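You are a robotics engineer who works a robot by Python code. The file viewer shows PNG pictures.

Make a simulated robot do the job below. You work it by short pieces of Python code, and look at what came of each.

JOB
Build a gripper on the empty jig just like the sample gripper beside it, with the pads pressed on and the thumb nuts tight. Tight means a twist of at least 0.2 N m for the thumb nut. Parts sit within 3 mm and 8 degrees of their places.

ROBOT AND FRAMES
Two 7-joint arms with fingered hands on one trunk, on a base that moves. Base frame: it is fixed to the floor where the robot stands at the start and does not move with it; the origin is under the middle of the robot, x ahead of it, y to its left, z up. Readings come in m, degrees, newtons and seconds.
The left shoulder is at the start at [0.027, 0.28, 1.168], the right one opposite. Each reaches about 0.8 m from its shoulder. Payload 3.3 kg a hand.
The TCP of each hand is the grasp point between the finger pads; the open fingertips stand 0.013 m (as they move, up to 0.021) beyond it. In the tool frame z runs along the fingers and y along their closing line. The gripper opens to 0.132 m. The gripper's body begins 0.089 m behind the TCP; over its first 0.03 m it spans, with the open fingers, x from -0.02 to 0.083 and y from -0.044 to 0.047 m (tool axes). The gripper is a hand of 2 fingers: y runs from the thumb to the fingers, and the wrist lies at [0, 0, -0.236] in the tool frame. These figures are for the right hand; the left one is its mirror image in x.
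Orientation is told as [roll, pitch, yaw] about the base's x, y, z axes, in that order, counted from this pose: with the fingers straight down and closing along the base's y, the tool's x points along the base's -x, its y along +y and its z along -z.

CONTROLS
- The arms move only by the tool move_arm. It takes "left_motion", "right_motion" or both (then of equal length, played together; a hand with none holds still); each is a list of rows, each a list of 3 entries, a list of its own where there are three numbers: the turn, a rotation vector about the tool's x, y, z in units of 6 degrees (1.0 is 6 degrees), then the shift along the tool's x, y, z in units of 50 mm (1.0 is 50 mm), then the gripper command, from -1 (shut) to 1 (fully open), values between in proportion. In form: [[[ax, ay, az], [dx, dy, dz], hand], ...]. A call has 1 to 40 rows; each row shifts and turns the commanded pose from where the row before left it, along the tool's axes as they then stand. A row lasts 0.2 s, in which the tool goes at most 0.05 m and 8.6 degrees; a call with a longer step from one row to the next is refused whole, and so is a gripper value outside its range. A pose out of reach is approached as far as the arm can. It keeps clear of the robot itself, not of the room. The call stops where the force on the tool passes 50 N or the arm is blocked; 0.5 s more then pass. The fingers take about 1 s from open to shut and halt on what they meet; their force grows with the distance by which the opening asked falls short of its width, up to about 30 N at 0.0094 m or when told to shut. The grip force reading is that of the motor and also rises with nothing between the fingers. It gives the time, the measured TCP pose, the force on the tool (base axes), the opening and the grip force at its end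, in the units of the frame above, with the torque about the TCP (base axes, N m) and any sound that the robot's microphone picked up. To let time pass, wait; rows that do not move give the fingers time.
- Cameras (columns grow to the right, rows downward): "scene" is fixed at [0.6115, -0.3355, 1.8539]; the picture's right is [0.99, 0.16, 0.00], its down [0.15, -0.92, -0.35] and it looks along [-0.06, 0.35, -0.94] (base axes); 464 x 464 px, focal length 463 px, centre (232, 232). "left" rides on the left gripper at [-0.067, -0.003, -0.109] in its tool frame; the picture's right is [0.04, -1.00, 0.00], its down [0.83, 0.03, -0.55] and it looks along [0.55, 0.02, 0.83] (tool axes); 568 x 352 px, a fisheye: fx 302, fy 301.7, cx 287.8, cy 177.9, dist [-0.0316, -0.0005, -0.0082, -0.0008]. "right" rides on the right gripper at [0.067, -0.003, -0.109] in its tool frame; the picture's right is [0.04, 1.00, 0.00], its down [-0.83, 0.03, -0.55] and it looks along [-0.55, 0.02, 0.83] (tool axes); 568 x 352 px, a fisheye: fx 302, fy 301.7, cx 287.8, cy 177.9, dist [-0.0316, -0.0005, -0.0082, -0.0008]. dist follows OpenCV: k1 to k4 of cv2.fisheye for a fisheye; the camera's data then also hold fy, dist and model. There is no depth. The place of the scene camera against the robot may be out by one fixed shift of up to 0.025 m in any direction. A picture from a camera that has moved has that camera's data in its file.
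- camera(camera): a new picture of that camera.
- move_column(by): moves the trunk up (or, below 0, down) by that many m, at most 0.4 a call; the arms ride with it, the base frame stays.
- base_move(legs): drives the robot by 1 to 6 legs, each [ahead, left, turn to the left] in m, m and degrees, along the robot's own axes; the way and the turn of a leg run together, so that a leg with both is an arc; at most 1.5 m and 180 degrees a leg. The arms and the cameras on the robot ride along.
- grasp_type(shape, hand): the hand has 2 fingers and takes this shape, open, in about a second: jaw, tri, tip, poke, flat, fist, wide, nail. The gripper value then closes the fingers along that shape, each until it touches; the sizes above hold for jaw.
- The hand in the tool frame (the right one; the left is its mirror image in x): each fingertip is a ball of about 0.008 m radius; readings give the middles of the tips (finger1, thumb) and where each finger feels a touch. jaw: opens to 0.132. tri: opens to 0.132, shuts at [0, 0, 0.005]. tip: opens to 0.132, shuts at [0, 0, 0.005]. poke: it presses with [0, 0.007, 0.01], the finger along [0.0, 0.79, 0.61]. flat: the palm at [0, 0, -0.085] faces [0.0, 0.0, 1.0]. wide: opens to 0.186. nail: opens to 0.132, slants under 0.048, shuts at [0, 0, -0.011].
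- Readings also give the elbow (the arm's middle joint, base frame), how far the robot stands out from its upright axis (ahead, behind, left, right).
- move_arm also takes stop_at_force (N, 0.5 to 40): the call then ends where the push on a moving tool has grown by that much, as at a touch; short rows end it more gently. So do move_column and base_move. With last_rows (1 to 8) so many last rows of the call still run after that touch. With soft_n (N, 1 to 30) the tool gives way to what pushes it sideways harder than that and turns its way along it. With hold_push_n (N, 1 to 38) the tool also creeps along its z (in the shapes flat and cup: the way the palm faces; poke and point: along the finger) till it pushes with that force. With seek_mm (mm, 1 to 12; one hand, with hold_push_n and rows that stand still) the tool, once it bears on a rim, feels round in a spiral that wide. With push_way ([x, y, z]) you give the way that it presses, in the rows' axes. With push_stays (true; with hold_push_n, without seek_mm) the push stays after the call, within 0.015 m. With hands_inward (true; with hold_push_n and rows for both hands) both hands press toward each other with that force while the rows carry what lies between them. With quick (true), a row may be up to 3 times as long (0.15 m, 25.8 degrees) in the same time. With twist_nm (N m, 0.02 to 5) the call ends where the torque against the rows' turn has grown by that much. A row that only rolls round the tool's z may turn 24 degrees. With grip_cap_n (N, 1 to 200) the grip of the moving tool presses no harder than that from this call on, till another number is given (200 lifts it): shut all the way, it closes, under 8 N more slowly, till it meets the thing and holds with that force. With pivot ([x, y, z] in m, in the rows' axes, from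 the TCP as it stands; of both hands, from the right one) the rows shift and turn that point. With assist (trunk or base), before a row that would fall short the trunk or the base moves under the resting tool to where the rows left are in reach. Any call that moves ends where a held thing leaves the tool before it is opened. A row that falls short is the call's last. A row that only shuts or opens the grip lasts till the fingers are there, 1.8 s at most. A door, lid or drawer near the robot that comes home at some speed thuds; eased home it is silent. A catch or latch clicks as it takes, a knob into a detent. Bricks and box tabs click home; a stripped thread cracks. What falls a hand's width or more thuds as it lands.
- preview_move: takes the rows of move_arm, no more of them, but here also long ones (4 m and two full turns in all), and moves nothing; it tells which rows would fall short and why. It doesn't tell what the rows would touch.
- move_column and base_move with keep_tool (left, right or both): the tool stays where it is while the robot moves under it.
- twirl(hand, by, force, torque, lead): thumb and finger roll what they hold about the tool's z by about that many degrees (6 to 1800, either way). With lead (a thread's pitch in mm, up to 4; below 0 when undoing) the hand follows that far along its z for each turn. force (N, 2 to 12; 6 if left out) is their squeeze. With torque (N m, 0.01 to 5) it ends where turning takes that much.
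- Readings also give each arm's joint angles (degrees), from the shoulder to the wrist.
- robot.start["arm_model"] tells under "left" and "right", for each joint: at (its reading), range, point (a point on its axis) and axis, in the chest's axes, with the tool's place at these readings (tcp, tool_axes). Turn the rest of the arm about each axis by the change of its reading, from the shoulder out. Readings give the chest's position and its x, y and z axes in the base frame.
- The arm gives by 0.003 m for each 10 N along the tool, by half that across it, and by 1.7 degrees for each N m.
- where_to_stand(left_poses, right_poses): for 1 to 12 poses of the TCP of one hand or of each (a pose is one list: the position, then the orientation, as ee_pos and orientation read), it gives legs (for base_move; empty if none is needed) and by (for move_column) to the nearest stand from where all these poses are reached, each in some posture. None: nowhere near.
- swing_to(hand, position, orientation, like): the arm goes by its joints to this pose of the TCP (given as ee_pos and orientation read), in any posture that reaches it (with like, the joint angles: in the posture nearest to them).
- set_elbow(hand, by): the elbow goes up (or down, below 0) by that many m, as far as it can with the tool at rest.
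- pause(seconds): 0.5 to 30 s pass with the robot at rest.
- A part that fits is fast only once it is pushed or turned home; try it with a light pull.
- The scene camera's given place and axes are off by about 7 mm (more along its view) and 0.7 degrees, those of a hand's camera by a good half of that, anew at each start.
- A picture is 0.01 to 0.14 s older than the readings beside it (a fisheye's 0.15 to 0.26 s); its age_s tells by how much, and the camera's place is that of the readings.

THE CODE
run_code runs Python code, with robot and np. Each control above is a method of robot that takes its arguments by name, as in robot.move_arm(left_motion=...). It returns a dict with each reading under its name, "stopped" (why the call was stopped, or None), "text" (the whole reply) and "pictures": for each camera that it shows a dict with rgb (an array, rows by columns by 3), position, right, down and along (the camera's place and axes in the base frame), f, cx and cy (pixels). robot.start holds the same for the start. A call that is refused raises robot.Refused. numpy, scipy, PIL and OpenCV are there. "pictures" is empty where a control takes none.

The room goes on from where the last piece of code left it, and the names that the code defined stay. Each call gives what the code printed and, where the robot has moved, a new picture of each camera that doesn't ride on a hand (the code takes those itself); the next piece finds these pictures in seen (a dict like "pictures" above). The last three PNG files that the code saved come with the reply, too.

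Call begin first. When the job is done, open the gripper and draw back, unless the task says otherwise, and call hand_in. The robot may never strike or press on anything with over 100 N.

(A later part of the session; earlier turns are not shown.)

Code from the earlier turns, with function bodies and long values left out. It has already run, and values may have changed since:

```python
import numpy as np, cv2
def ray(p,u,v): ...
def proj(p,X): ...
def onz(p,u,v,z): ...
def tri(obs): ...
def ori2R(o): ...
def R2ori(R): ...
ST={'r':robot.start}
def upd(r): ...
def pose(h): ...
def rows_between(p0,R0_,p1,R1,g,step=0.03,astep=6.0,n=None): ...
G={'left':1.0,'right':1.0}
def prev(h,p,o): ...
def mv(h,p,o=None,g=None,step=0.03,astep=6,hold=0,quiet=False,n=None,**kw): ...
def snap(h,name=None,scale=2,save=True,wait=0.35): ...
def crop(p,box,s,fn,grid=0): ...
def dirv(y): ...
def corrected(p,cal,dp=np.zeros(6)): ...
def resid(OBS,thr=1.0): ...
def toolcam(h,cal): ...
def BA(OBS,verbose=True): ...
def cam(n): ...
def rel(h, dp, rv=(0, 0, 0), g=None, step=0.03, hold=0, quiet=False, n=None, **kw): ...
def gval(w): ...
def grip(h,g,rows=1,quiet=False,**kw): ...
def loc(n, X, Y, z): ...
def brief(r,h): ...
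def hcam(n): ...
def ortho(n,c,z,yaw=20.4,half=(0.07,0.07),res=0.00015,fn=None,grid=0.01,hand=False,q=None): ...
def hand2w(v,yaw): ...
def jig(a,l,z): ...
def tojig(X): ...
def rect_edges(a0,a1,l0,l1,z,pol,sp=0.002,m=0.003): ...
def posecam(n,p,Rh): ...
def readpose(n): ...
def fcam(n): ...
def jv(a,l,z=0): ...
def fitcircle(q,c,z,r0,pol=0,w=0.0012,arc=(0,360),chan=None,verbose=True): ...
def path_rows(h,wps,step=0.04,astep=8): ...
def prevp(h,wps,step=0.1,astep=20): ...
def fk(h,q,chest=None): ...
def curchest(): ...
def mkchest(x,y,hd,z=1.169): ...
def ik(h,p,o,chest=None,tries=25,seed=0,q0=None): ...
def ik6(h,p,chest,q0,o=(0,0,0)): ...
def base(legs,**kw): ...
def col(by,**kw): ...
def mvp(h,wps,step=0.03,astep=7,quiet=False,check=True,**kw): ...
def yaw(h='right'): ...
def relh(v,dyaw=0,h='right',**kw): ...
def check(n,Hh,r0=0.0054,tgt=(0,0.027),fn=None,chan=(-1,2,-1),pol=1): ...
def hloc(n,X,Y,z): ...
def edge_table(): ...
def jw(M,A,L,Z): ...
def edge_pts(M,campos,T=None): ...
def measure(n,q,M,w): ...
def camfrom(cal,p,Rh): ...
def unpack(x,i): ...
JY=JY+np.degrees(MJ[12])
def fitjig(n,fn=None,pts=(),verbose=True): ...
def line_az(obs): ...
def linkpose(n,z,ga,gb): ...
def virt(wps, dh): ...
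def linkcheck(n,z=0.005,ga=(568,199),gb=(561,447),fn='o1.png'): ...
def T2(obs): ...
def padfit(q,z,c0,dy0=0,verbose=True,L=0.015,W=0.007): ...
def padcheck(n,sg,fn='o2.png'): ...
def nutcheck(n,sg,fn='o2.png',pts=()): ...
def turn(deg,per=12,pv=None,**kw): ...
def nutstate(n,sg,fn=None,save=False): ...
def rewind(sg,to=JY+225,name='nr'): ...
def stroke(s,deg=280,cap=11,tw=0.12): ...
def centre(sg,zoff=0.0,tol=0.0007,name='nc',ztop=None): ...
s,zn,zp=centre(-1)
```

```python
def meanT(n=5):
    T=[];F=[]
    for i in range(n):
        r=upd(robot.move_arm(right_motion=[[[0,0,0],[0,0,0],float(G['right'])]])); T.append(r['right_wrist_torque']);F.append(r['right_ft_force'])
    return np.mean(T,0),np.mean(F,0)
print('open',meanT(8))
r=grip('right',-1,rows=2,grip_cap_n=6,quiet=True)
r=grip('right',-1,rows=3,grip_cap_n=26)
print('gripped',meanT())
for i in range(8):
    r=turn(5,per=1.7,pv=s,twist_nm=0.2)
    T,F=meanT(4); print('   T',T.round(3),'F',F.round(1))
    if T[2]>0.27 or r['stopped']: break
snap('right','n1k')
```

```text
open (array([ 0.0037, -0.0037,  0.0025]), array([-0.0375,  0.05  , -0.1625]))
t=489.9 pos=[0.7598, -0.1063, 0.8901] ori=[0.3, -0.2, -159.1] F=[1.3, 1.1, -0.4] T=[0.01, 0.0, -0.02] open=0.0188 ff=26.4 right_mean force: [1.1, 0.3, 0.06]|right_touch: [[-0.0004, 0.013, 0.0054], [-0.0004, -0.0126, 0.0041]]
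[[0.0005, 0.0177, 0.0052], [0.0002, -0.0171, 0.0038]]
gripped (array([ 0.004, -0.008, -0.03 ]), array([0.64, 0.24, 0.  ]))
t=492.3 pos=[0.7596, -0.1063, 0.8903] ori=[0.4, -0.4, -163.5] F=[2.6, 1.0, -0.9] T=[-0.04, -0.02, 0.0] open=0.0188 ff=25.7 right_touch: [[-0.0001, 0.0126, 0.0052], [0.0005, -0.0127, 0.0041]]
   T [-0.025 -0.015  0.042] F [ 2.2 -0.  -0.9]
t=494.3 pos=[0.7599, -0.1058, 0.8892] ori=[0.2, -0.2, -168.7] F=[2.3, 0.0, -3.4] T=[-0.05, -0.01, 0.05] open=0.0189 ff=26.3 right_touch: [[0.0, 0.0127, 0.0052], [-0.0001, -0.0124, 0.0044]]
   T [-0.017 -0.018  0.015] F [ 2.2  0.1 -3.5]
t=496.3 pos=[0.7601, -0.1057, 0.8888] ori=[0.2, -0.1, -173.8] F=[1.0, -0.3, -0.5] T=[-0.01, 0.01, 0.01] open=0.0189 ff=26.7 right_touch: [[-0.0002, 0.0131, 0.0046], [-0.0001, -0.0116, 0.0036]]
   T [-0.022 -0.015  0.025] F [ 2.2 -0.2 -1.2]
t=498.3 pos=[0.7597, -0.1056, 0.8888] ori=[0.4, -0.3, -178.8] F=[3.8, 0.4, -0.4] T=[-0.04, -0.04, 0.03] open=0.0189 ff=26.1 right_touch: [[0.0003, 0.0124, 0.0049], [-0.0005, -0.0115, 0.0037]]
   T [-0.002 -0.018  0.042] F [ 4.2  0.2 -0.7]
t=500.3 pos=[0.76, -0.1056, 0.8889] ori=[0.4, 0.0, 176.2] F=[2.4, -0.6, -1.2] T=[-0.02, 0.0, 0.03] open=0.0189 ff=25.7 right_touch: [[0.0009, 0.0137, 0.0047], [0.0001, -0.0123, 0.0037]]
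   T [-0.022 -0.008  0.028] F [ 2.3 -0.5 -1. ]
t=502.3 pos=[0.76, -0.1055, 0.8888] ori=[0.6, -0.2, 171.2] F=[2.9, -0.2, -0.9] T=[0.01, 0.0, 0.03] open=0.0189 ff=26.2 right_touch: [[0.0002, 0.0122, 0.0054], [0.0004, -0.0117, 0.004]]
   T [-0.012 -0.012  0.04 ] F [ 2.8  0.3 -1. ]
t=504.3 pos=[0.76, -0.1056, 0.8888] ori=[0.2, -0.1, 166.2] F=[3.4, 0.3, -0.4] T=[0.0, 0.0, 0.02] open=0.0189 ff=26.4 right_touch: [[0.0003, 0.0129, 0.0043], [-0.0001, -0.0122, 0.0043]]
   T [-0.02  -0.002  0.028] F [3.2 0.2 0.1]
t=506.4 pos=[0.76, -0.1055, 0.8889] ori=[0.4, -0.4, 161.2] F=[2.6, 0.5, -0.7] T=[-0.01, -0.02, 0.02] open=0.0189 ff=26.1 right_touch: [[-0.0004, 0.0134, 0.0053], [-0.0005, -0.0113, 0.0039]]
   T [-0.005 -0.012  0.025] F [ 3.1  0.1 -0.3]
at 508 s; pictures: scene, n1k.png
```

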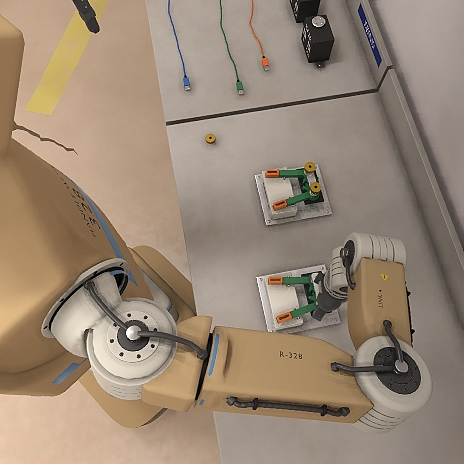

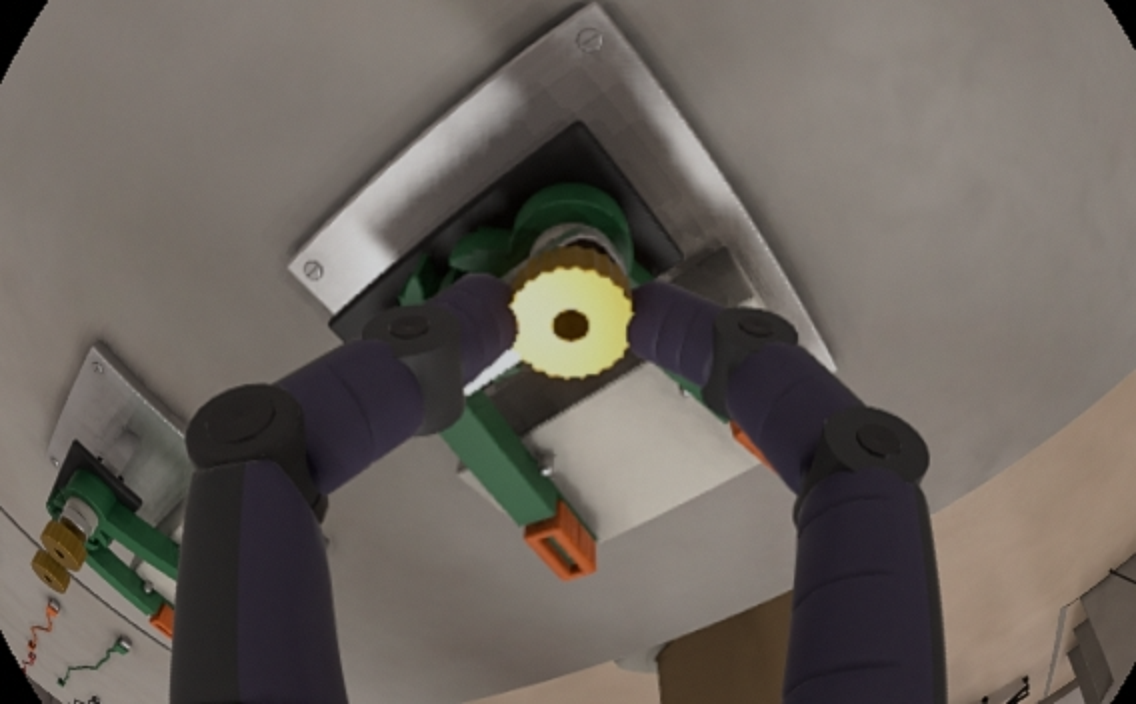

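```python
import inspect
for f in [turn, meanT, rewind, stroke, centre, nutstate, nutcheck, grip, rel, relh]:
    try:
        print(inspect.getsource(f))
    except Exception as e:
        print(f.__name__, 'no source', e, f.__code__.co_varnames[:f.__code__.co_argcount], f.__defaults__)
print(pose('r') if True else None, yaw(), s)
```

```text
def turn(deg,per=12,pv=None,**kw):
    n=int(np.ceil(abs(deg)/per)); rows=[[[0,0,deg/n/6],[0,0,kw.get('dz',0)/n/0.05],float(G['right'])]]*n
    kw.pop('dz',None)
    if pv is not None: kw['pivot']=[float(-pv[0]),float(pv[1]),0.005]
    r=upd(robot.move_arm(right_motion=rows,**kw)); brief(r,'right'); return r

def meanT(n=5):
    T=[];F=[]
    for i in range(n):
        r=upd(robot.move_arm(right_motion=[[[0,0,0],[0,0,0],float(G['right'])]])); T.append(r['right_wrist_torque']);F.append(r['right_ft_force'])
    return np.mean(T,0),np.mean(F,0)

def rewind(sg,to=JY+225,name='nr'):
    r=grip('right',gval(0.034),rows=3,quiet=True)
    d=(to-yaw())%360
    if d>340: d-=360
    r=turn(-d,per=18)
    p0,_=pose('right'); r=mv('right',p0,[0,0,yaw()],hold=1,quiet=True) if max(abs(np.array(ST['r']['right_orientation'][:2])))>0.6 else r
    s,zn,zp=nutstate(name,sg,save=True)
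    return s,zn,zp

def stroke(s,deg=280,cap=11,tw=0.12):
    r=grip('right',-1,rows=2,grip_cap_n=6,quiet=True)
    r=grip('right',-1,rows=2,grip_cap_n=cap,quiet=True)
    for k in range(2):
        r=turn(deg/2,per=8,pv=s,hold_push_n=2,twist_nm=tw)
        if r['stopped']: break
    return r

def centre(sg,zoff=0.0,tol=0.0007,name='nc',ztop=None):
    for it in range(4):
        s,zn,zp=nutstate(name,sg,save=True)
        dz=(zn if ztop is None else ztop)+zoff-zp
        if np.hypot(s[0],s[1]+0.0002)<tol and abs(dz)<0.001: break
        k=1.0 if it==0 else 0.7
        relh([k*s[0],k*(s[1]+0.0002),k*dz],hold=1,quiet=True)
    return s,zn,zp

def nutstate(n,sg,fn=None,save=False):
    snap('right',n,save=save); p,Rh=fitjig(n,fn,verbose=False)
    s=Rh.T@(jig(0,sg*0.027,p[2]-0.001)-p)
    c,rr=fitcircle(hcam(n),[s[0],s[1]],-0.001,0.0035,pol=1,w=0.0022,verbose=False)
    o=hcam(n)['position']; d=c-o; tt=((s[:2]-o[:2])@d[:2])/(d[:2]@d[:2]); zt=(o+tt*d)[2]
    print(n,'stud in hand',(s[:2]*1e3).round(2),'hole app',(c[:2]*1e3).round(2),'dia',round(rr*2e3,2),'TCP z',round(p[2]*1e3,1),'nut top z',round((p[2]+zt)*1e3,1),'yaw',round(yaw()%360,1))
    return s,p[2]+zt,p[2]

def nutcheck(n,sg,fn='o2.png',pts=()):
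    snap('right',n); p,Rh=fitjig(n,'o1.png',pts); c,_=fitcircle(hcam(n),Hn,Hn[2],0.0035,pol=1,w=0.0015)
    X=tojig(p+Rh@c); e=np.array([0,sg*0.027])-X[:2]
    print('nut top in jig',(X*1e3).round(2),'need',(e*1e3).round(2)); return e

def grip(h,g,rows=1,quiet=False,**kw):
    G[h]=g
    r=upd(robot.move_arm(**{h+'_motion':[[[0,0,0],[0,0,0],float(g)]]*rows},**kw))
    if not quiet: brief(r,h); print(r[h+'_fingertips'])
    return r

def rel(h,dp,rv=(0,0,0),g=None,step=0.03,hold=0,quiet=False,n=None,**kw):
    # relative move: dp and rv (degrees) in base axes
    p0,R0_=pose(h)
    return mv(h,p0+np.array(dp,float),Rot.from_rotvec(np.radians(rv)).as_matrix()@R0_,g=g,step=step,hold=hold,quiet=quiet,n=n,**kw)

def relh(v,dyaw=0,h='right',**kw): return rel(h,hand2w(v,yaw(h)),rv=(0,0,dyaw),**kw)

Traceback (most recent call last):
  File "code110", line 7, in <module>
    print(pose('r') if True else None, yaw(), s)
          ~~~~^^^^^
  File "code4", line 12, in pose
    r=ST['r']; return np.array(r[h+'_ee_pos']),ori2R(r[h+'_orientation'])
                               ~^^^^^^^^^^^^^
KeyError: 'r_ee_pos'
at 508 s; pictures: none, as the robot has not moved
```

```python
print(pose('right')[0], yaw(), s, ST['r']['right_orientation'])
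T,F=meanT(4); print(T.round(3),F.round(2))
for k in range(6):
    r=turn(20,per=3.4,pv=np.array([-0.0003,-0.0006]),twist_nm=0.2)
    T,F=meanT(3); print(k,round(yaw()%360,1),T.round(3),F.round(2), pose('right')[0].round(4))
    if r['stopped'] or T[2]>0.15: break
```

```text
[ 0.76   -0.1055  0.8888] 161.1 [-0.0005 -0.0013 -0.001 ] [0.4, -0.4, 161.1]
[-0.007 -0.022  0.03 ] [ 3.5   0.28 -0.38]
t=510.2 pos=[0.7602, -0.1054, 0.8888] ori=[0.4, 0.1, 141.5] F=[2.6, -0.1, -1.1] T=[0.02, 0.01, 0.03] open=0.0188 ff=26.1 right_touch: [[-0.0004, 0.0127, 0.0052], [0.0004, -0.0119, 0.0041]]
0 141.4 [-0.013 -0.007  0.023] [ 3.   -0.43 -0.13] [ 0.7602 -0.1054  0.8888]
t=512.6 pos=[0.7599, -0.1054, 0.8888] ori=[0.1, 0.4, 121.0] F=[4.4, -1.1, 1.1] T=[0.01, -0.02, 0.02] open=0.0185 ff=26.0 right_touch: [[0.0001, 0.0125, 0.0049], [0.0002, -0.0125, 0.005]]
1 121.0 [ 0.013 -0.003  0.023] [ 5.13 -0.2   0.2 ] [ 0.7599 -0.1054  0.8888]
t=515.1 pos=[0.7597, -0.1053, 0.8888] ori=[0.3, 0.3, 101.4] F=[5.6, -1.1, 0.1] T=[-0.04, 0.01, -0.01] open=0.0186 ff=25.7 right_touch: [[-0.0002, 0.0118, 0.0051], [0.0004, -0.0124, 0.0056]]
2 101.4 [ 0.    -0.027  0.037] [ 5.83 -1.43  0.17] [ 0.7597 -0.1053  0.8888]
t=517.5 pos=[0.7595, -0.1057, 0.8904] ori=[0.0, 0.5, 81.5] F=[2.7, -1.9, -0.4] T=[0.01, -0.03, 0.02] open=0.0186 ff=25.8 right_touch: [[-0.0001, 0.012, 0.0047], [0.0007, -0.0127, 0.0054]]
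3 81.5 [-0.027 -0.01   0.023] [ 3.5  -1.9  -0.63] [ 0.7595 -0.1057  0.8903]
t=519.8 pos=[0.7598, -0.1057, 0.8901] ori=[0.1, 0.4, 61.5] F=[3.2, -2.0, 0.2] T=[-0.01, -0.01, 0.05] open=0.0187 ff=25.6 right_touch: [[0.0002, 0.0118, 0.0048], [0.0006, -0.013, 0.0035]]
4 61.4 [-0.     0.007  0.043] [ 2.7  -1.6   0.37] [ 0.7598 -0.1057  0.8901]
t=522.2 pos=[0.76, -0.1057, 0.8901] ori=[-0.2, 0.4, 41.5] F=[2.9, -2.3, 0.8] T=[0.03, -0.02, 0.04] open=0.0187 ff=25.6 right_touch: [[-0.0002, 0.0122, 0.0054], [-0.0001, -0.0133, 0.004]]
5 41.5 [-0.007  0.007  0.037] [ 2.5  -2.2   0.03] [ 0.76   -0.1057  0.8901]
at 523 s; pictures: scene
```

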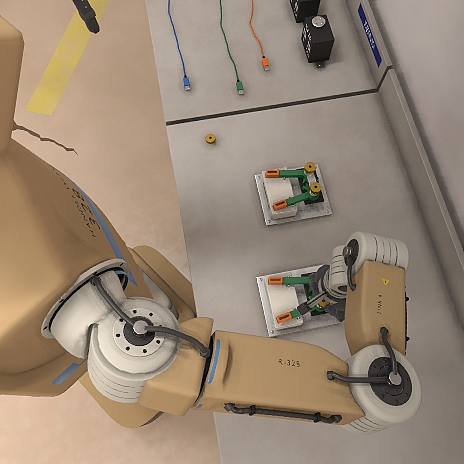

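```python
for k in range(4):
    r=turn(20,per=3.4,pv=np.array([-0.0003,-0.0006]),twist_nm=0.2)
    T,F=meanT(3); print(k,round(yaw()%360,1),T.round(3),F.round(2), pose('right')[0].round(4))
    if r['stopped'] or T[2]>0.15: print(r['stopped']); break
print(ST['r']['right_joints'] if 'right_joints' in ST['r'] else [k for k in ST['r']])
```

```text
t=524.5 pos=[0.7593, -0.1052, 0.8918] ori=[-0.3, 0.3, 21.7] F=[2.8, -0.6, -3.2] T=[0.04, -0.04, 0.02] open=0.0187 ff=25.9 right_touch: [[0.0001, 0.0124, 0.0057], [-0.0008, -0.0128, 0.0042]]
0 21.4 [ 0.01  -0.003  0.027] [ 3.13 -1.23 -2.43] [ 0.7593 -0.1052  0.8918]
t=527.0 pos=[0.7594, -0.1053, 0.8914] ori=[-0.3, 0.3, 1.2] F=[3.3, -2.2, 0.4] T=[0.01, 0.01, 0.02] open=0.0187 ff=25.9 right_touch: [[0.0004, 0.0122, 0.0054], [-0.0003, -0.0135, 0.0038]]
1 1.1 [ 0.027 -0.007  0.023] [ 3.17 -2.33 -0.07] [ 0.7594 -0.1053  0.8914]
t=529.4 pos=[0.7596, -0.1054, 0.8913] ori=[-0.3, 0.3, -18.8] F=[2.2, -2.4, 0.4] T=[0.02, -0.02, 0.05] open=0.0189 ff=25.9 right_touch: [[0.0001, 0.0124, 0.005], [-0.0001, -0.0139, 0.0039]]
2 341.3 [ 0.03 -0.03  0.03] [ 2.67 -2.67 -0.27] [ 0.7596 -0.1054  0.8913]
t=532.1 pos=[0.7596, -0.1056, 0.8917] ori=[-0.2, -0.3, -38.8] F=[1.8, -3.3, -2.7] T=[0.03, -0.02, 0.04] open=0.0189 ff=25.9 right_touch: [[-0.0001, 0.0118, 0.0043], [0.0003, -0.0134, 0.0045]]
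3 321.2 [ 0.037 -0.043  0.023] [ 2.97 -2.1  -1.83] [ 0.7596 -0.1056  0.8917]
['stopped', 'text', 'time', 'left_ee_pos', 'left_orientation', 'left_ft_force', 'left_mean force', 'left_wrist_torque', 'left_opening', 'left_finger_force', 'left_shape', 'left_fingertips', 'left_joint angles', 'left_elbow', 'right_ee_pos', 'right_orientation', 'right_ft_force', 'right_mean force', 'right_wrist_torque', 'right_opening', 'right_finger_force', 'right_shape', 'right_fingertips', 'right_touch', 'right_joint angles', 'right_elbow', "right joints allow a turn about the tool's z of", 'trunk travel left (down, up)', 'robot x, y, heading', 'stands out', 'chest position', 'chest axes', 'pictures']
at 533 s; pictures: scene
```

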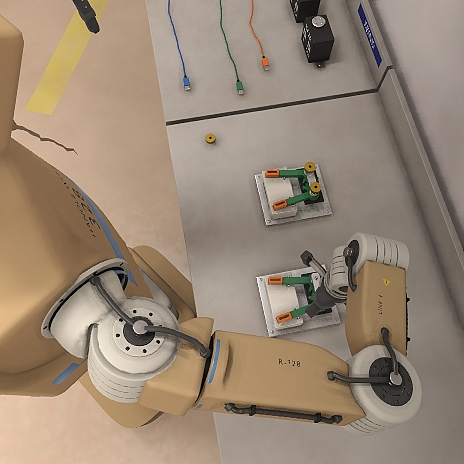

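```python
s,zn,zp=rewind(-1)
print(ST['r']["right joints allow a turn about the tool's z of"])
```

```text
t=538.8 pos=[0.7598, -0.1047, 0.8911] ori=[0.1, -0.3, -114.2] F=[0.3, 0.5, 0.5] T=[-0.02, -0.02, 0.0] open=0.0343 ff=0.2 
nr stud in hand [1.23 0.84] hole app [1.1  1.07] dia 7.07 TCP z 889.4 nut top z 888.2 yaw 245.8
[330.0, -30.0]
at 539 s; pictures: scene, nr.png
```

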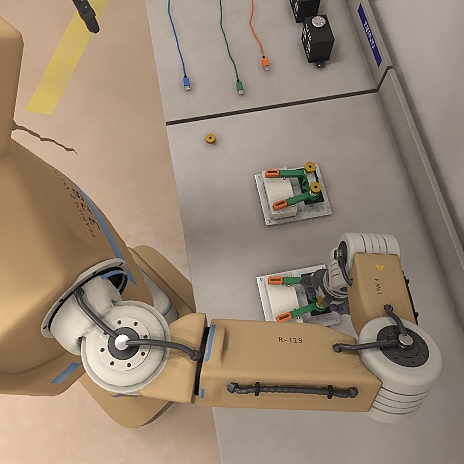

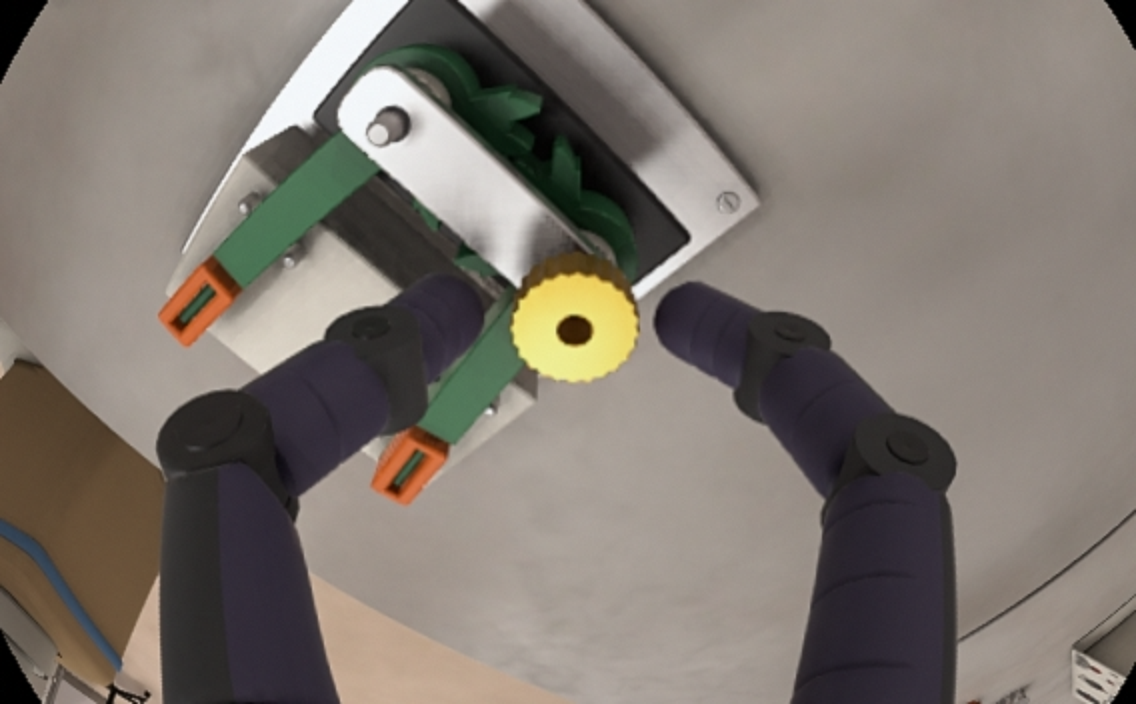

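```python
s,zn,zp=centre(-1,0.0,ztop=0.8885)
r=grip('right',-1,rows=2,grip_cap_n=6,quiet=True)
r=grip('right',-1,rows=2,grip_cap_n=20,quiet=False)
T,F=meanT(3); print(T.round(3),F.round(2))
def slowturn(total,stepdeg=20,per=3.4,pv=np.array([-0.0003,-0.0006]),tw=0.2,lim=0.12):
    done=0
    while done<total-1:
        d=min(stepdeg,total-done)
        n=int(np.ceil(d/per)); rows=[[[0,0,d/n/6],[0,0,0],float(G['right'])]]*n
        r=upd(robot.move_arm(right_motion=rows,pivot=[float(-pv[0]),float(pv[1]),0.005],twist_nm=tw)); st=r['stopped']
        T,F=meanT(3); print(round(yaw()%360,1),T.round(3),F.round(2), pose('right')[0].round(4),ST['r']['right_opening'],st)
        done+=d
        if st or T[2]>lim: return True
    return False
slowturn(140)
```

```text
nc stud in hand [1.23 0.83] hole app [1.09 1.07] dia 7.07 TCP z 889.4 nut top z 888.2 yaw 245.8
nc stud in hand [0.9  0.78] hole app [1.   0.81] dia 7.04 TCP z 889.7 nut top z 888.8 yaw 245.6
nc stud in hand [0.18 0.02] hole app [0.77 0.14] dia 7.14 TCP z 888.8 nut top z 888.8 yaw 245.6
t=541.6 pos=[0.7603, -0.1066, 0.8891] ori=[0.1, -0.3, -114.4] F=[0.3, -0.2, -0.3] T=[-0.04, -0.02, 0.02] open=0.0215 ff=20.2 right_mean force: [0.93, -0.49, -0.11]|right_touch: [[-0.0007, 0.0134, 0.005], [0.0007, -0.0126, 0.0045]]
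[[0.0003, 0.0179, 0.0049], [0.0001, -0.0187, 0.0041]]
[-0.02  -0.017  0.02 ] [ 0.27 -0.57  0.03]
225.8 [-0.01  -0.013  0.003] [ 0.3   0.73 -0.03] [ 0.7595 -0.107   0.8888] 0.0213 None
205.9 [-0.017 -0.01   0.033] [-1.33 -0.03 -0.2 ] [ 0.7597 -0.1069  0.8887] 0.0213 None
185.8 [-0.017 -0.013  0.01 ] [ 2.2   0.67 -0.13] [ 0.7591 -0.1069  0.8888] 0.0209 None
166.0 [-0.02   0.013  0.01 ] [1.97 2.17 0.23] [ 0.759  -0.1067  0.8886] 0.0215 None
145.8 [-0.02   0.017  0.023] [-1.5   0.7   0.13] [ 0.7592 -0.1065  0.8886] 0.0215 None
126.0 [-0.01   0.007  0.04 ] [ 1.1   2.93 -0.27] [ 0.7599 -0.1066  0.8882] 0.0214 None
106.0 [-0.007  0.04   0.047] [ 1.    1.8  -0.03] [ 0.7599 -0.1064  0.8881] 0.0214 None
at 560 s; pictures: scene, nc.png
```

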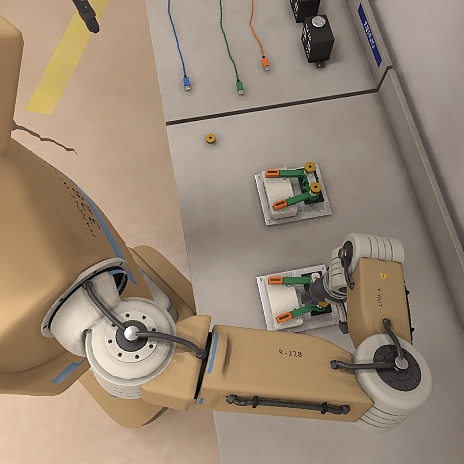

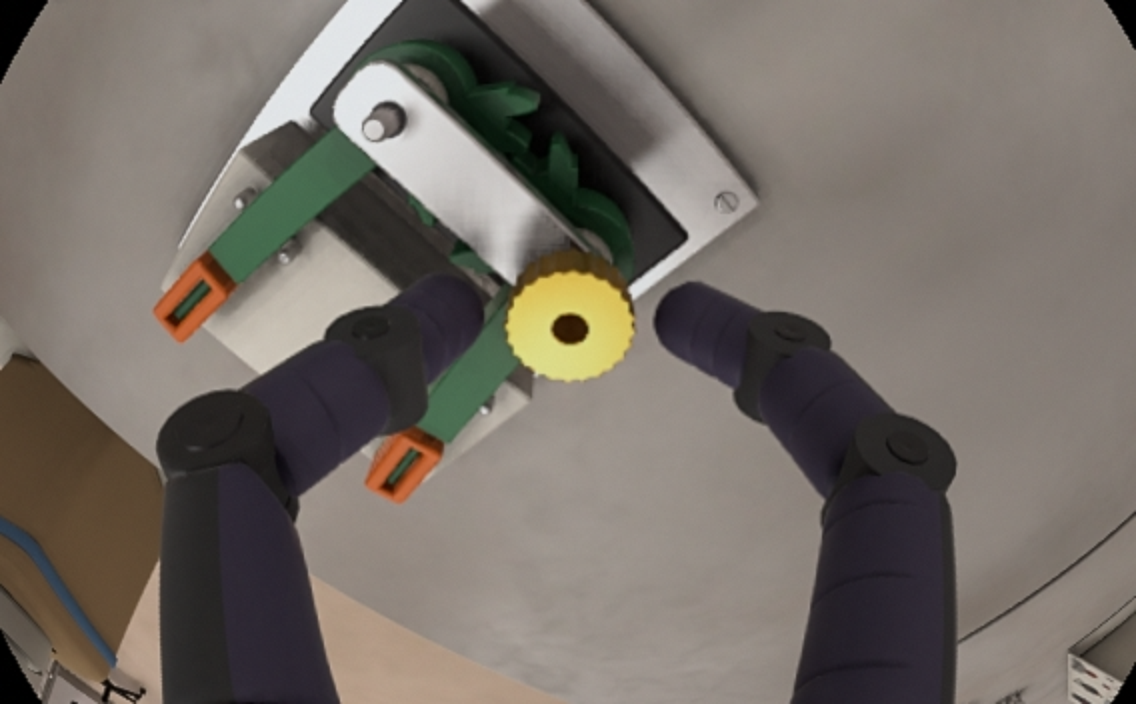

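```python
snap('right','ga')
slowturn(60)
snap('right','gb')
```

```text
86.0 [0.007 0.033 0.057] [1.67 0.67 0.07] [ 0.76   -0.1062  0.8881] 0.0214 None
66.3 [0.023 0.047 0.083] [-1.13  0.    0.5 ] [ 0.7602 -0.1062  0.8881] 0.0214 None
46.2 [0.01  0.057 0.15 ] [-0.9  -0.23  0.47] [ 0.7596 -0.1054  0.8873] 0.0214 None
at 567 s; pictures: scene, ga.png, gb.png
```

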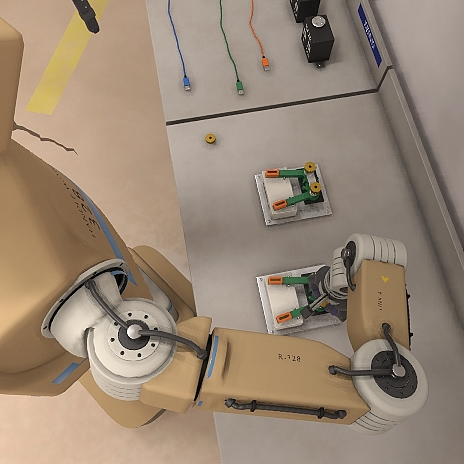

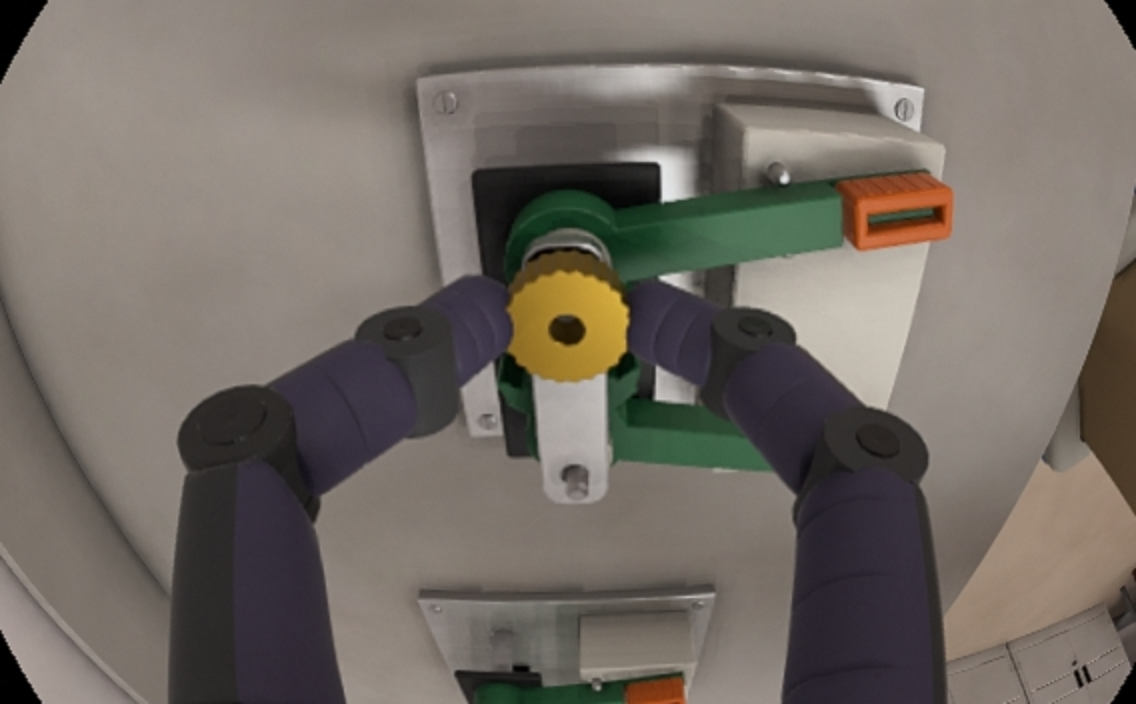

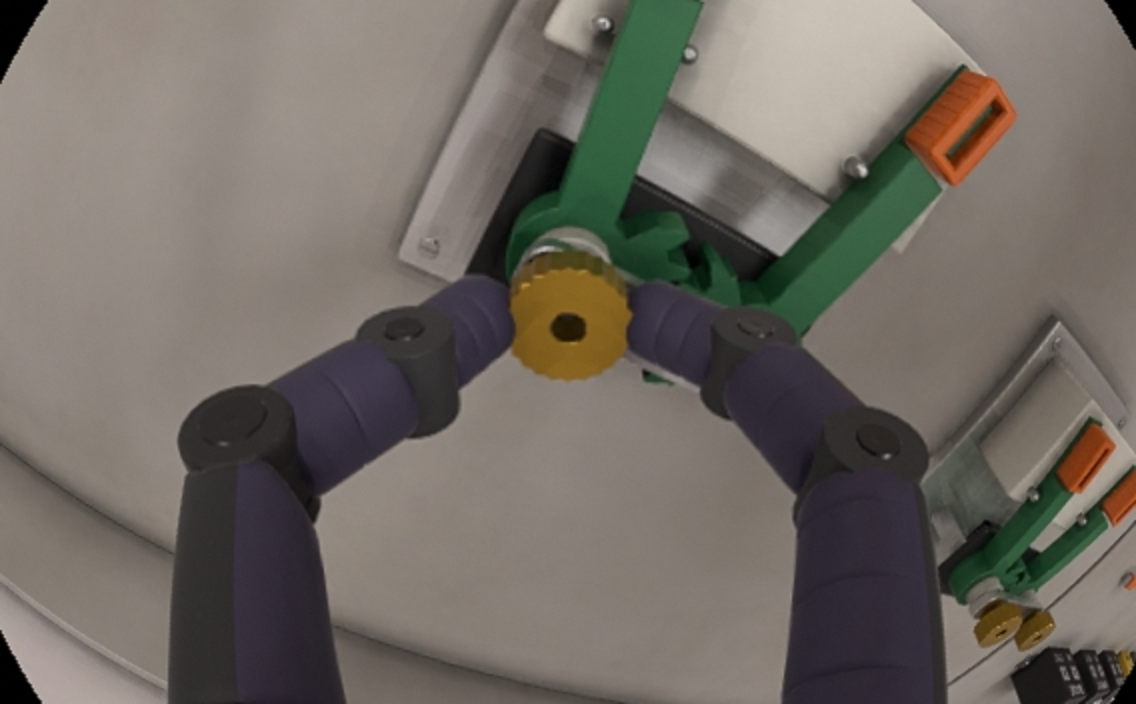

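```python
def tighten(target=0.3,stepdeg=4,maxn=12,pv=np.array([-0.0003,-0.0006])):
    for k in range(maxn):
        rows=[[[0,0,stepdeg/2/6],[0,0,0],float(G['right'])]]*2
        r=upd(robot.move_arm(right_motion=rows,pivot=[float(-pv[0]),float(pv[1]),0.005])); st=r['stopped']
        txt=r['text']; heard=[l for l in txt.split('\n') if 'heard' in l]
        T,F=meanT(6); print(round(yaw()%360,1),T.round(3),F.round(2), pose('right')[0].round(4),ST['r']['right_opening'],st,heard)
        if st or T[2]>target or heard: return T
    return T
r=grip('right',-1,rows=2,grip_cap_n=28,quiet=False)
tighten(0.29,4,8)
snap('right','gc')
```

```text
t=567.2 pos=[0.7597, -0.1054, 0.8871] ori=[0.3, 0.5, 46.2] F=[0.2, -0.4, 1.0] T=[0.0, 0.07, 0.16] open=0.0213 ff=28.4 right_mean force: [-1.03, -0.82, -0.34]|right_touch: [[0.0003, 0.0117, 0.0046], [-0.0007, -0.0136, 0.0025]]
[[0.0002, 0.0174, 0.0049], [-0.0004, -0.0182, 0.0026]]
42.1 [0.04  0.067 0.143] [-0.75 -0.37 -0.22] [ 0.7598 -0.1056  0.887 ] 0.0217 None []
38.3 [0.05  0.062 0.165] [-1.37 -0.63  0.  ] [ 0.7598 -0.1054  0.8874] 0.0212 None []
34.3 [0.035 0.05  0.168] [ 0.88 -0.48  0.15] [ 0.7595 -0.1054  0.8875] 0.0211 None []
30.2 [0.058 0.048 0.195] [-1.23 -0.15  0.13] [ 0.7598 -0.1054  0.8875] 0.0212 None []
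26.1 [0.067 0.033 0.163] [-0.53 -0.8  -0.08] [ 0.7598 -0.1053  0.8876] 0.0212 None []
22.2 [0.032 0.032 0.207] [ 1.43 -0.62 -0.08] [ 0.7596 -0.1054  0.8876] 0.0212 None []
18.3 [0.042 0.037 0.223] [-1.1  -0.48 -0.37] [ 0.7599 -0.1053  0.8876] 0.0212 None []
14.4 [0.032 0.025 0.22 ] [-1.28 -0.88  0.27] [ 0.7599 -0.1053  0.8877] 0.0212 None []
at 588 s; pictures: scene, gc.png
```

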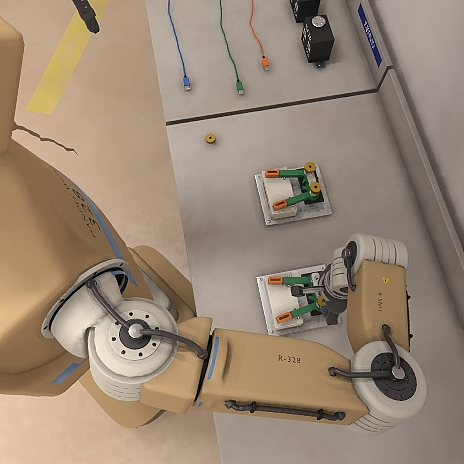

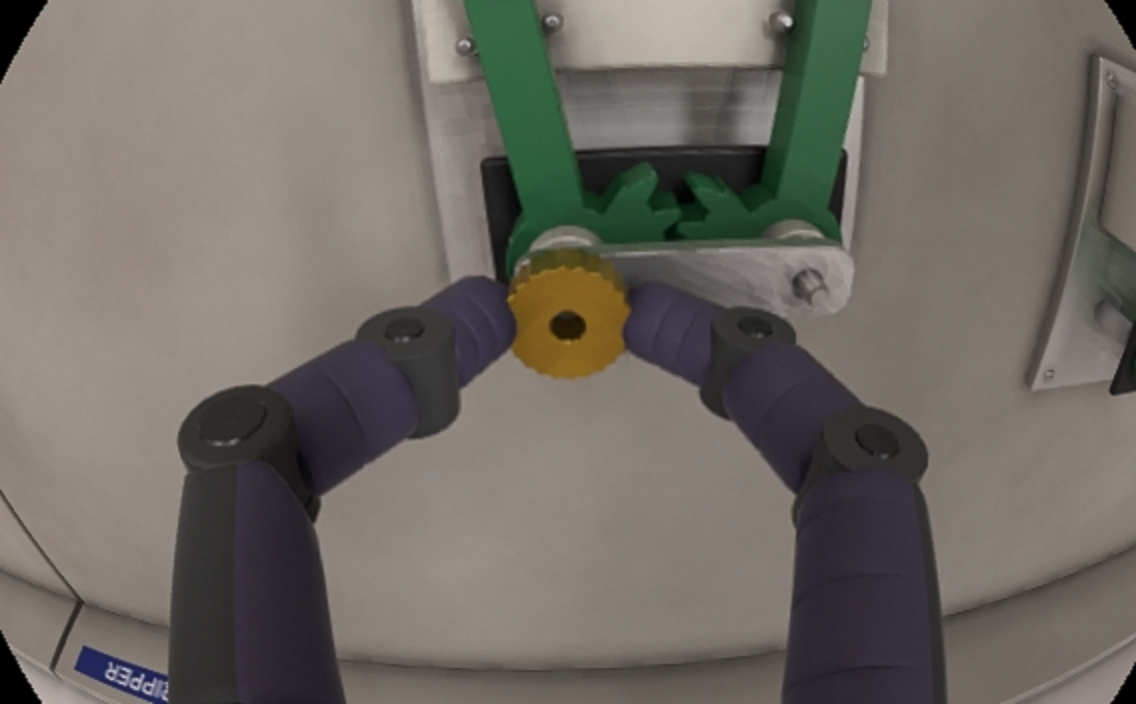

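```python
tighten(0.31,5,9)
snap('right','gd')
```

```text
9.3 [0.05  0.028 0.25 ] [-1.53 -0.27  0.18] [ 0.76   -0.1052  0.8877] 0.0211 None []
4.4 [0.038 0.038 0.255] [-1.65 -0.8   0.27] [ 0.7601 -0.1052  0.8874] 0.0211 None []
359.4 [0.035 0.027 0.277] [-1.38 -0.77  0.03] [ 0.7601 -0.1053  0.8876] 0.0211 None []
354.4 [0.035 0.018 0.297] [-0.98 -1.07 -0.15] [ 0.7602 -0.1058  0.8898] 0.0211 None []
348.6 [ 0.043 -0.03   0.095] [ 6.23 -1.72  0.13] [ 0.7632 -0.1059  0.8881] 0.0211 None []
344.0 [ 0.038 -0.05   0.173] [ 7.28 -2.32  0.37] [ 0.7654 -0.107   0.8898] 0.0211 None []
339.2 [ 0.043 -0.035  0.272] [ 9.2  -1.63  0.1 ] [ 0.7638 -0.1071  0.8892] 0.0209 None []
333.6 [ 0.02  -0.078  0.002] [13.43 -5.17  0.  ] [ 0.7666 -0.1091  0.8892] 0.0198 None []
328.5 [ 0.005 -0.085  0.113] [15.12 -7.38 -0.02] [ 0.767  -0.1098  0.8887] 0.0194 None []
at 610 s; pictures: scene, gd.png
```

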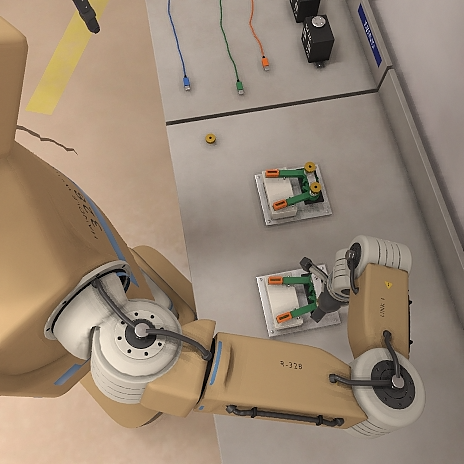

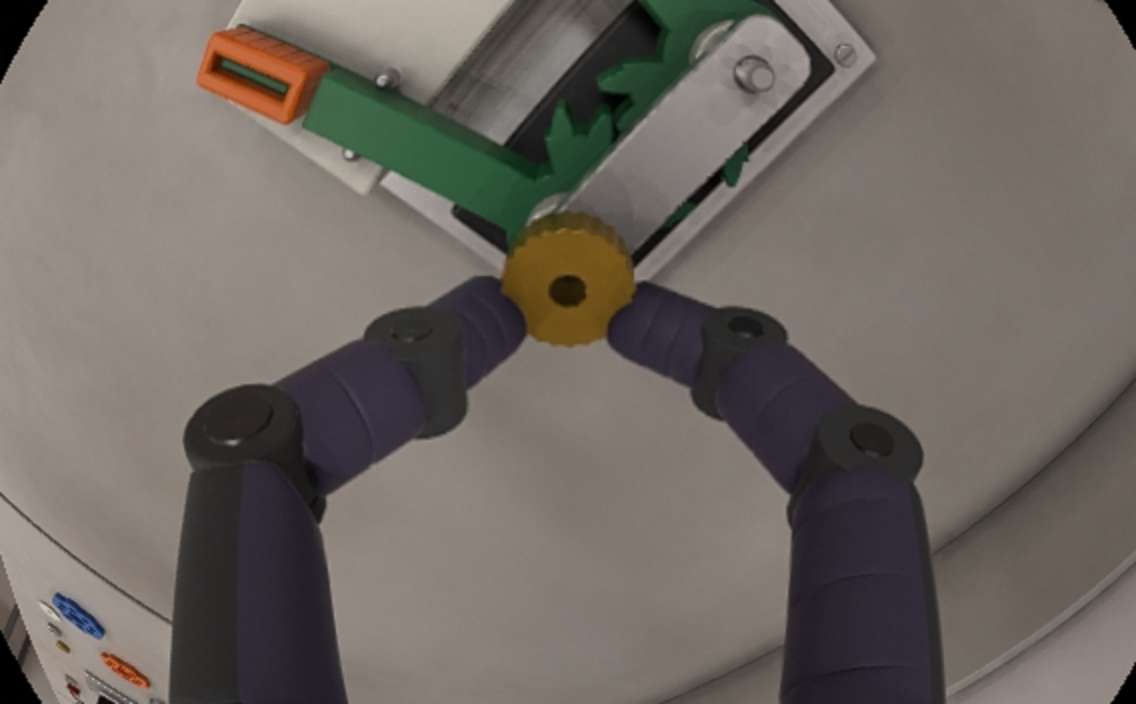

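```python
r=grip('right',gval(0.036),rows=4)
print(r['text'][:600])
r=rel('right',[0,0,0.02],step=0.005,hold=1)
snap('right','ge')
```

```text
t=614.5 pos=[0.7666, -0.1094, 0.8883] ori=[-0.2, 0.4, -31.4] F=[0.0, 0.6, 0.5] T=[0.0, -0.02, 0.0] open=0.0366 ff=0.0 right_mean force: [4.35, -6.74, 1.18]
[[0.0002, 0.0273, 0.0058], [-0.0001, -0.0267, 0.0051]]
time: 614.5
left_ee_pos: [0.2497, 0.1866, 1.3172]
left_orientation: [0.0, 0.1, 54.9]
left_ft_force: [0.2, 0.0, 1.9]
left_mean force: [-0.08, -0.03, 0.03]
left_wrist_torque: [0.0, 0.03, -0.01]
left_opening: 0.1319
left_finger_force: 0.0
left_shape: jaw
left_fingertips: [[-0.0002, 0.0743, 0.0057], [-0.0007, -0.0747, 0.005]]
left_joint angles: [156.3, 20.9, -110.3, 104.6, -83.4, 60.2, -104.3]
left_elbow: [0.0245, 0.1654, 1.5762]
right_ee_pos: [0.7666, -0.1094, 0.8883]
right_orientation: [-0.2, 0.4, -31.4]
right_ft_force: [0.0, 0.6, 0.5]
right_mean force: [4.35, -6.74, 1.18]
right_wrist_torque: [0
t=615.8 pos=[0.7599, -0.1055, 0.9104] ori=[-0.2, 0.4, -31.4] F=[0.4, 0.0, -0.1] T=[-0.02, 0.02, 0.0] open=0.0366 ff=0.0
at 616 s; pictures: scene, ge.png
```

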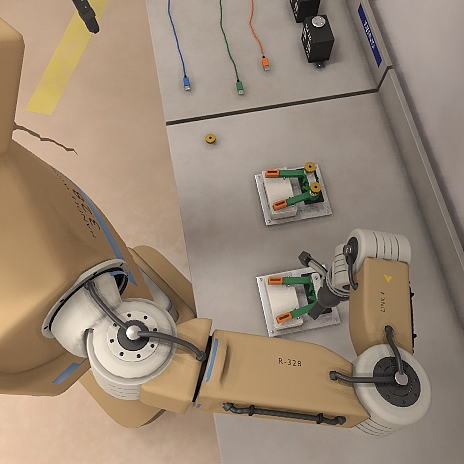

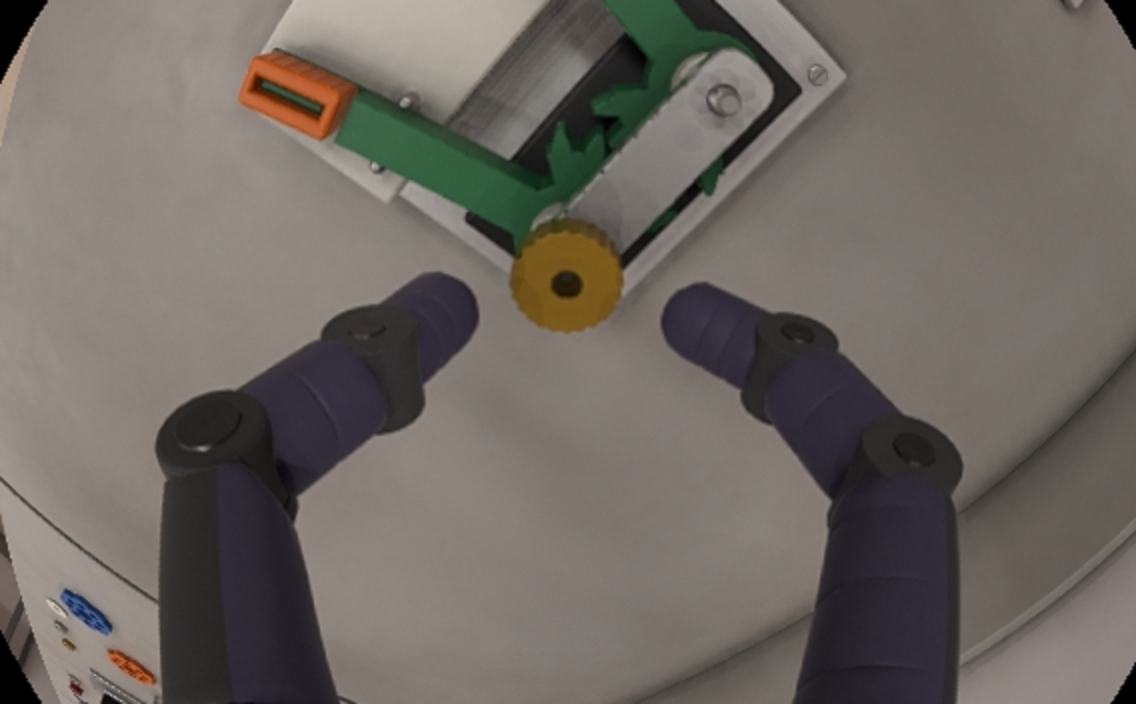

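```python
r=rel('right',[0,0,0.03],step=0.01,hold=1)
r=turn(-140,per=18)
print(ST['r']['right_joint angles'],ST['r']['robot x, y, heading'],ST['r']['chest position'],ST['r']['trunk travel left (down, up)'])
```

```text
t=617.0 pos=[0.7605, -0.1048, 0.9379] ori=[-0.2, 0.4, -31.4] F=[-0.2, -0.6, 0.0] T=[-0.04, 0.01, -0.02] open=0.0366 ff=0.0 
t=619.1 pos=[0.7604, -0.108, 0.9377] ori=[0.3, -0.1, 109.0] F=[0.3, -0.5, -0.2] T=[0.02, -0.05, 0.02] open=0.0366 ff=0.1 
[95.0, 58.1, -115.8, 104.9, -68.2, -2.8, -8.5] [0.2351, -0.1572, 54.9] [0.2429, -0.1568, 1.3187] [-0.604, 0.157]
at 619 s; pictures: scene
```

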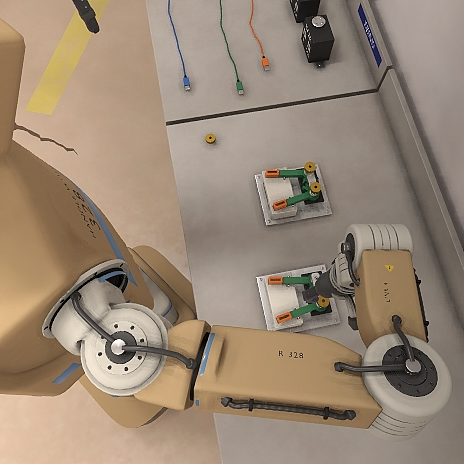

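```python
r=col(0.02)
r=base([[0,0,44]])
N2=np.array([0.44,0.295])
for yw in (110,130,150):
    prevp('right',[([N2[0],N2[1],0.955],[0,0,yw])])
    prevp('right',[([N2[0],N2[1],0.955],[0,0,yw]),([N2[0],N2[1],0.90],[0,0,yw])])
```

```text
col chest [0.2423, -0.155, 1.3401] R [0.7604, -0.1061, 0.958] [0.4, 0.0, 108.7] [74.8, 59.7, -85.8, 102.2, -82.6, -9.2, -12.3] stopped None
base [0.24, -0.1589, 98.4] chest [0.2387, -0.1547, 1.3397] R [0.5795, 0.2387, 0.9584] [0.3, 0.0, 152.2] [74.9, 59.7, -85.9, 102.2, -82.6, -9.2, -12.3] stopped None
3 rows: every row is in reach
4 rows: every row is in reach
2 rows: every row is in reach
3 rows: every row is in reach
2 rows: every row is in reach
3 rows: every row is in reach
at 622 s; pictures: scene
```

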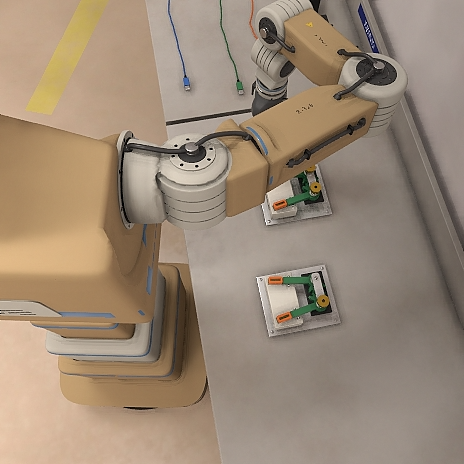

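```python
G['right']=gval(0.038)
r=mvp('right',[([N2[0],N2[1],0.955],[0,0,130])],step=0.025)
r=col(-0.08)
snap('right','m1')
```

```text
t=624.1 pos=[0.4418, 0.2954, 0.956] ori=[0.2, -0.2, 130.4] F=[-0.2, 0.2, -0.4] T=[0.02, 0.04, -0.02] open=0.0383 ff=0.0 
[89.8, 30.7, -107.9, 86.5, -71.7, 0.7, 24.0]
col chest [0.2387, -0.1528, 1.2613] R [0.4396, 0.2947, 0.8769] [0.2, -0.2, 130.4] [79.2, 31.7, -88.8, 82.7, -83.7, -9.1, 18.6] stopped None
at 626 s; pictures: scene, m1.png
```

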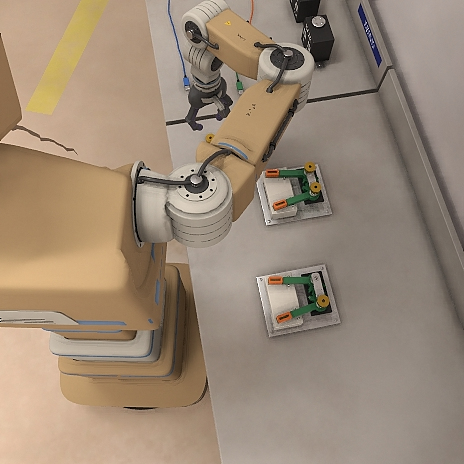

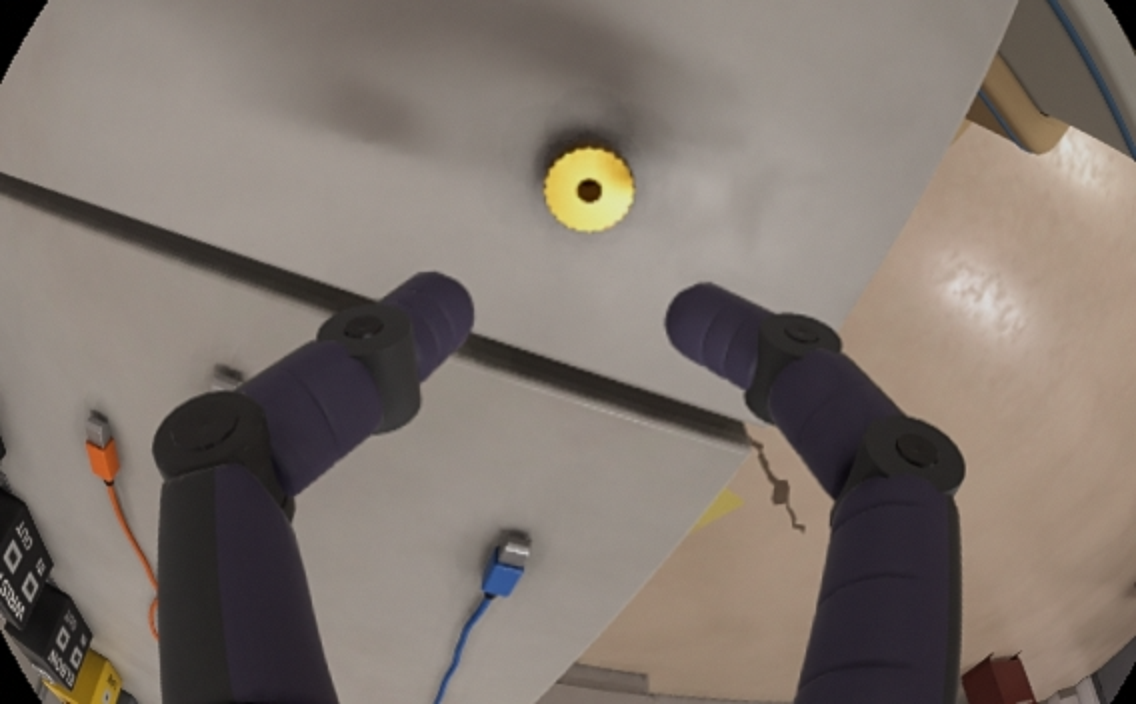

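```python
z=pose('right')[0][2]
g=hloc('m1',589,190,0.816-z); print(g)
c,rr=fitcircle(hcam('m1'),g,0.816-z,0.0035,pol=1,w=0.0015)
r=col(-0.03)
z=pose('right')[0][2]
r=relh([c[0],c[1],0.845-z],step=0.005,hold=1)
snap('right','m2'); z=pose('right')[0][2]
c,rr=fitcircle(hcam('m2'),[0,0],0.816-z,0.0035,pol=1,w=0.0022)
print(ST['r']['right_joint angles'])
p=pose('right')[0]; prevp('right',[([p[0],p[1],0.812],[0,0,130])])
```

```text
[-0.0086  0.0046 -0.0609]
circle [ -8.57   4.61 -60.9 ] dia 6.94 med 0.061
col chest [0.2379, -0.1517, 1.2323] R [0.4408, 0.2944, 0.8454] [0.2, -0.1, 130.4] [79.7, 31.8, -89.5, 83.2, -83.2, -8.8, 18.9] stopped None
t=627.7 pos=[0.4426, 0.2852, 0.8453] ori=[0.2, -0.2, 130.4] F=[-0.1, -0.5, 0.5] T=[-0.01, -0.03, -0.02] open=0.0383 ff=0.1 
circle [  0.73  -0.62 -29.3 ] dia 7.03 med 0.071
[81.1, 33.3, -92.1, 87.7, -81.8, -8.0, 22.0]
1 rows: every row is in reach
at 628 s; pictures: scene, m2.png
```

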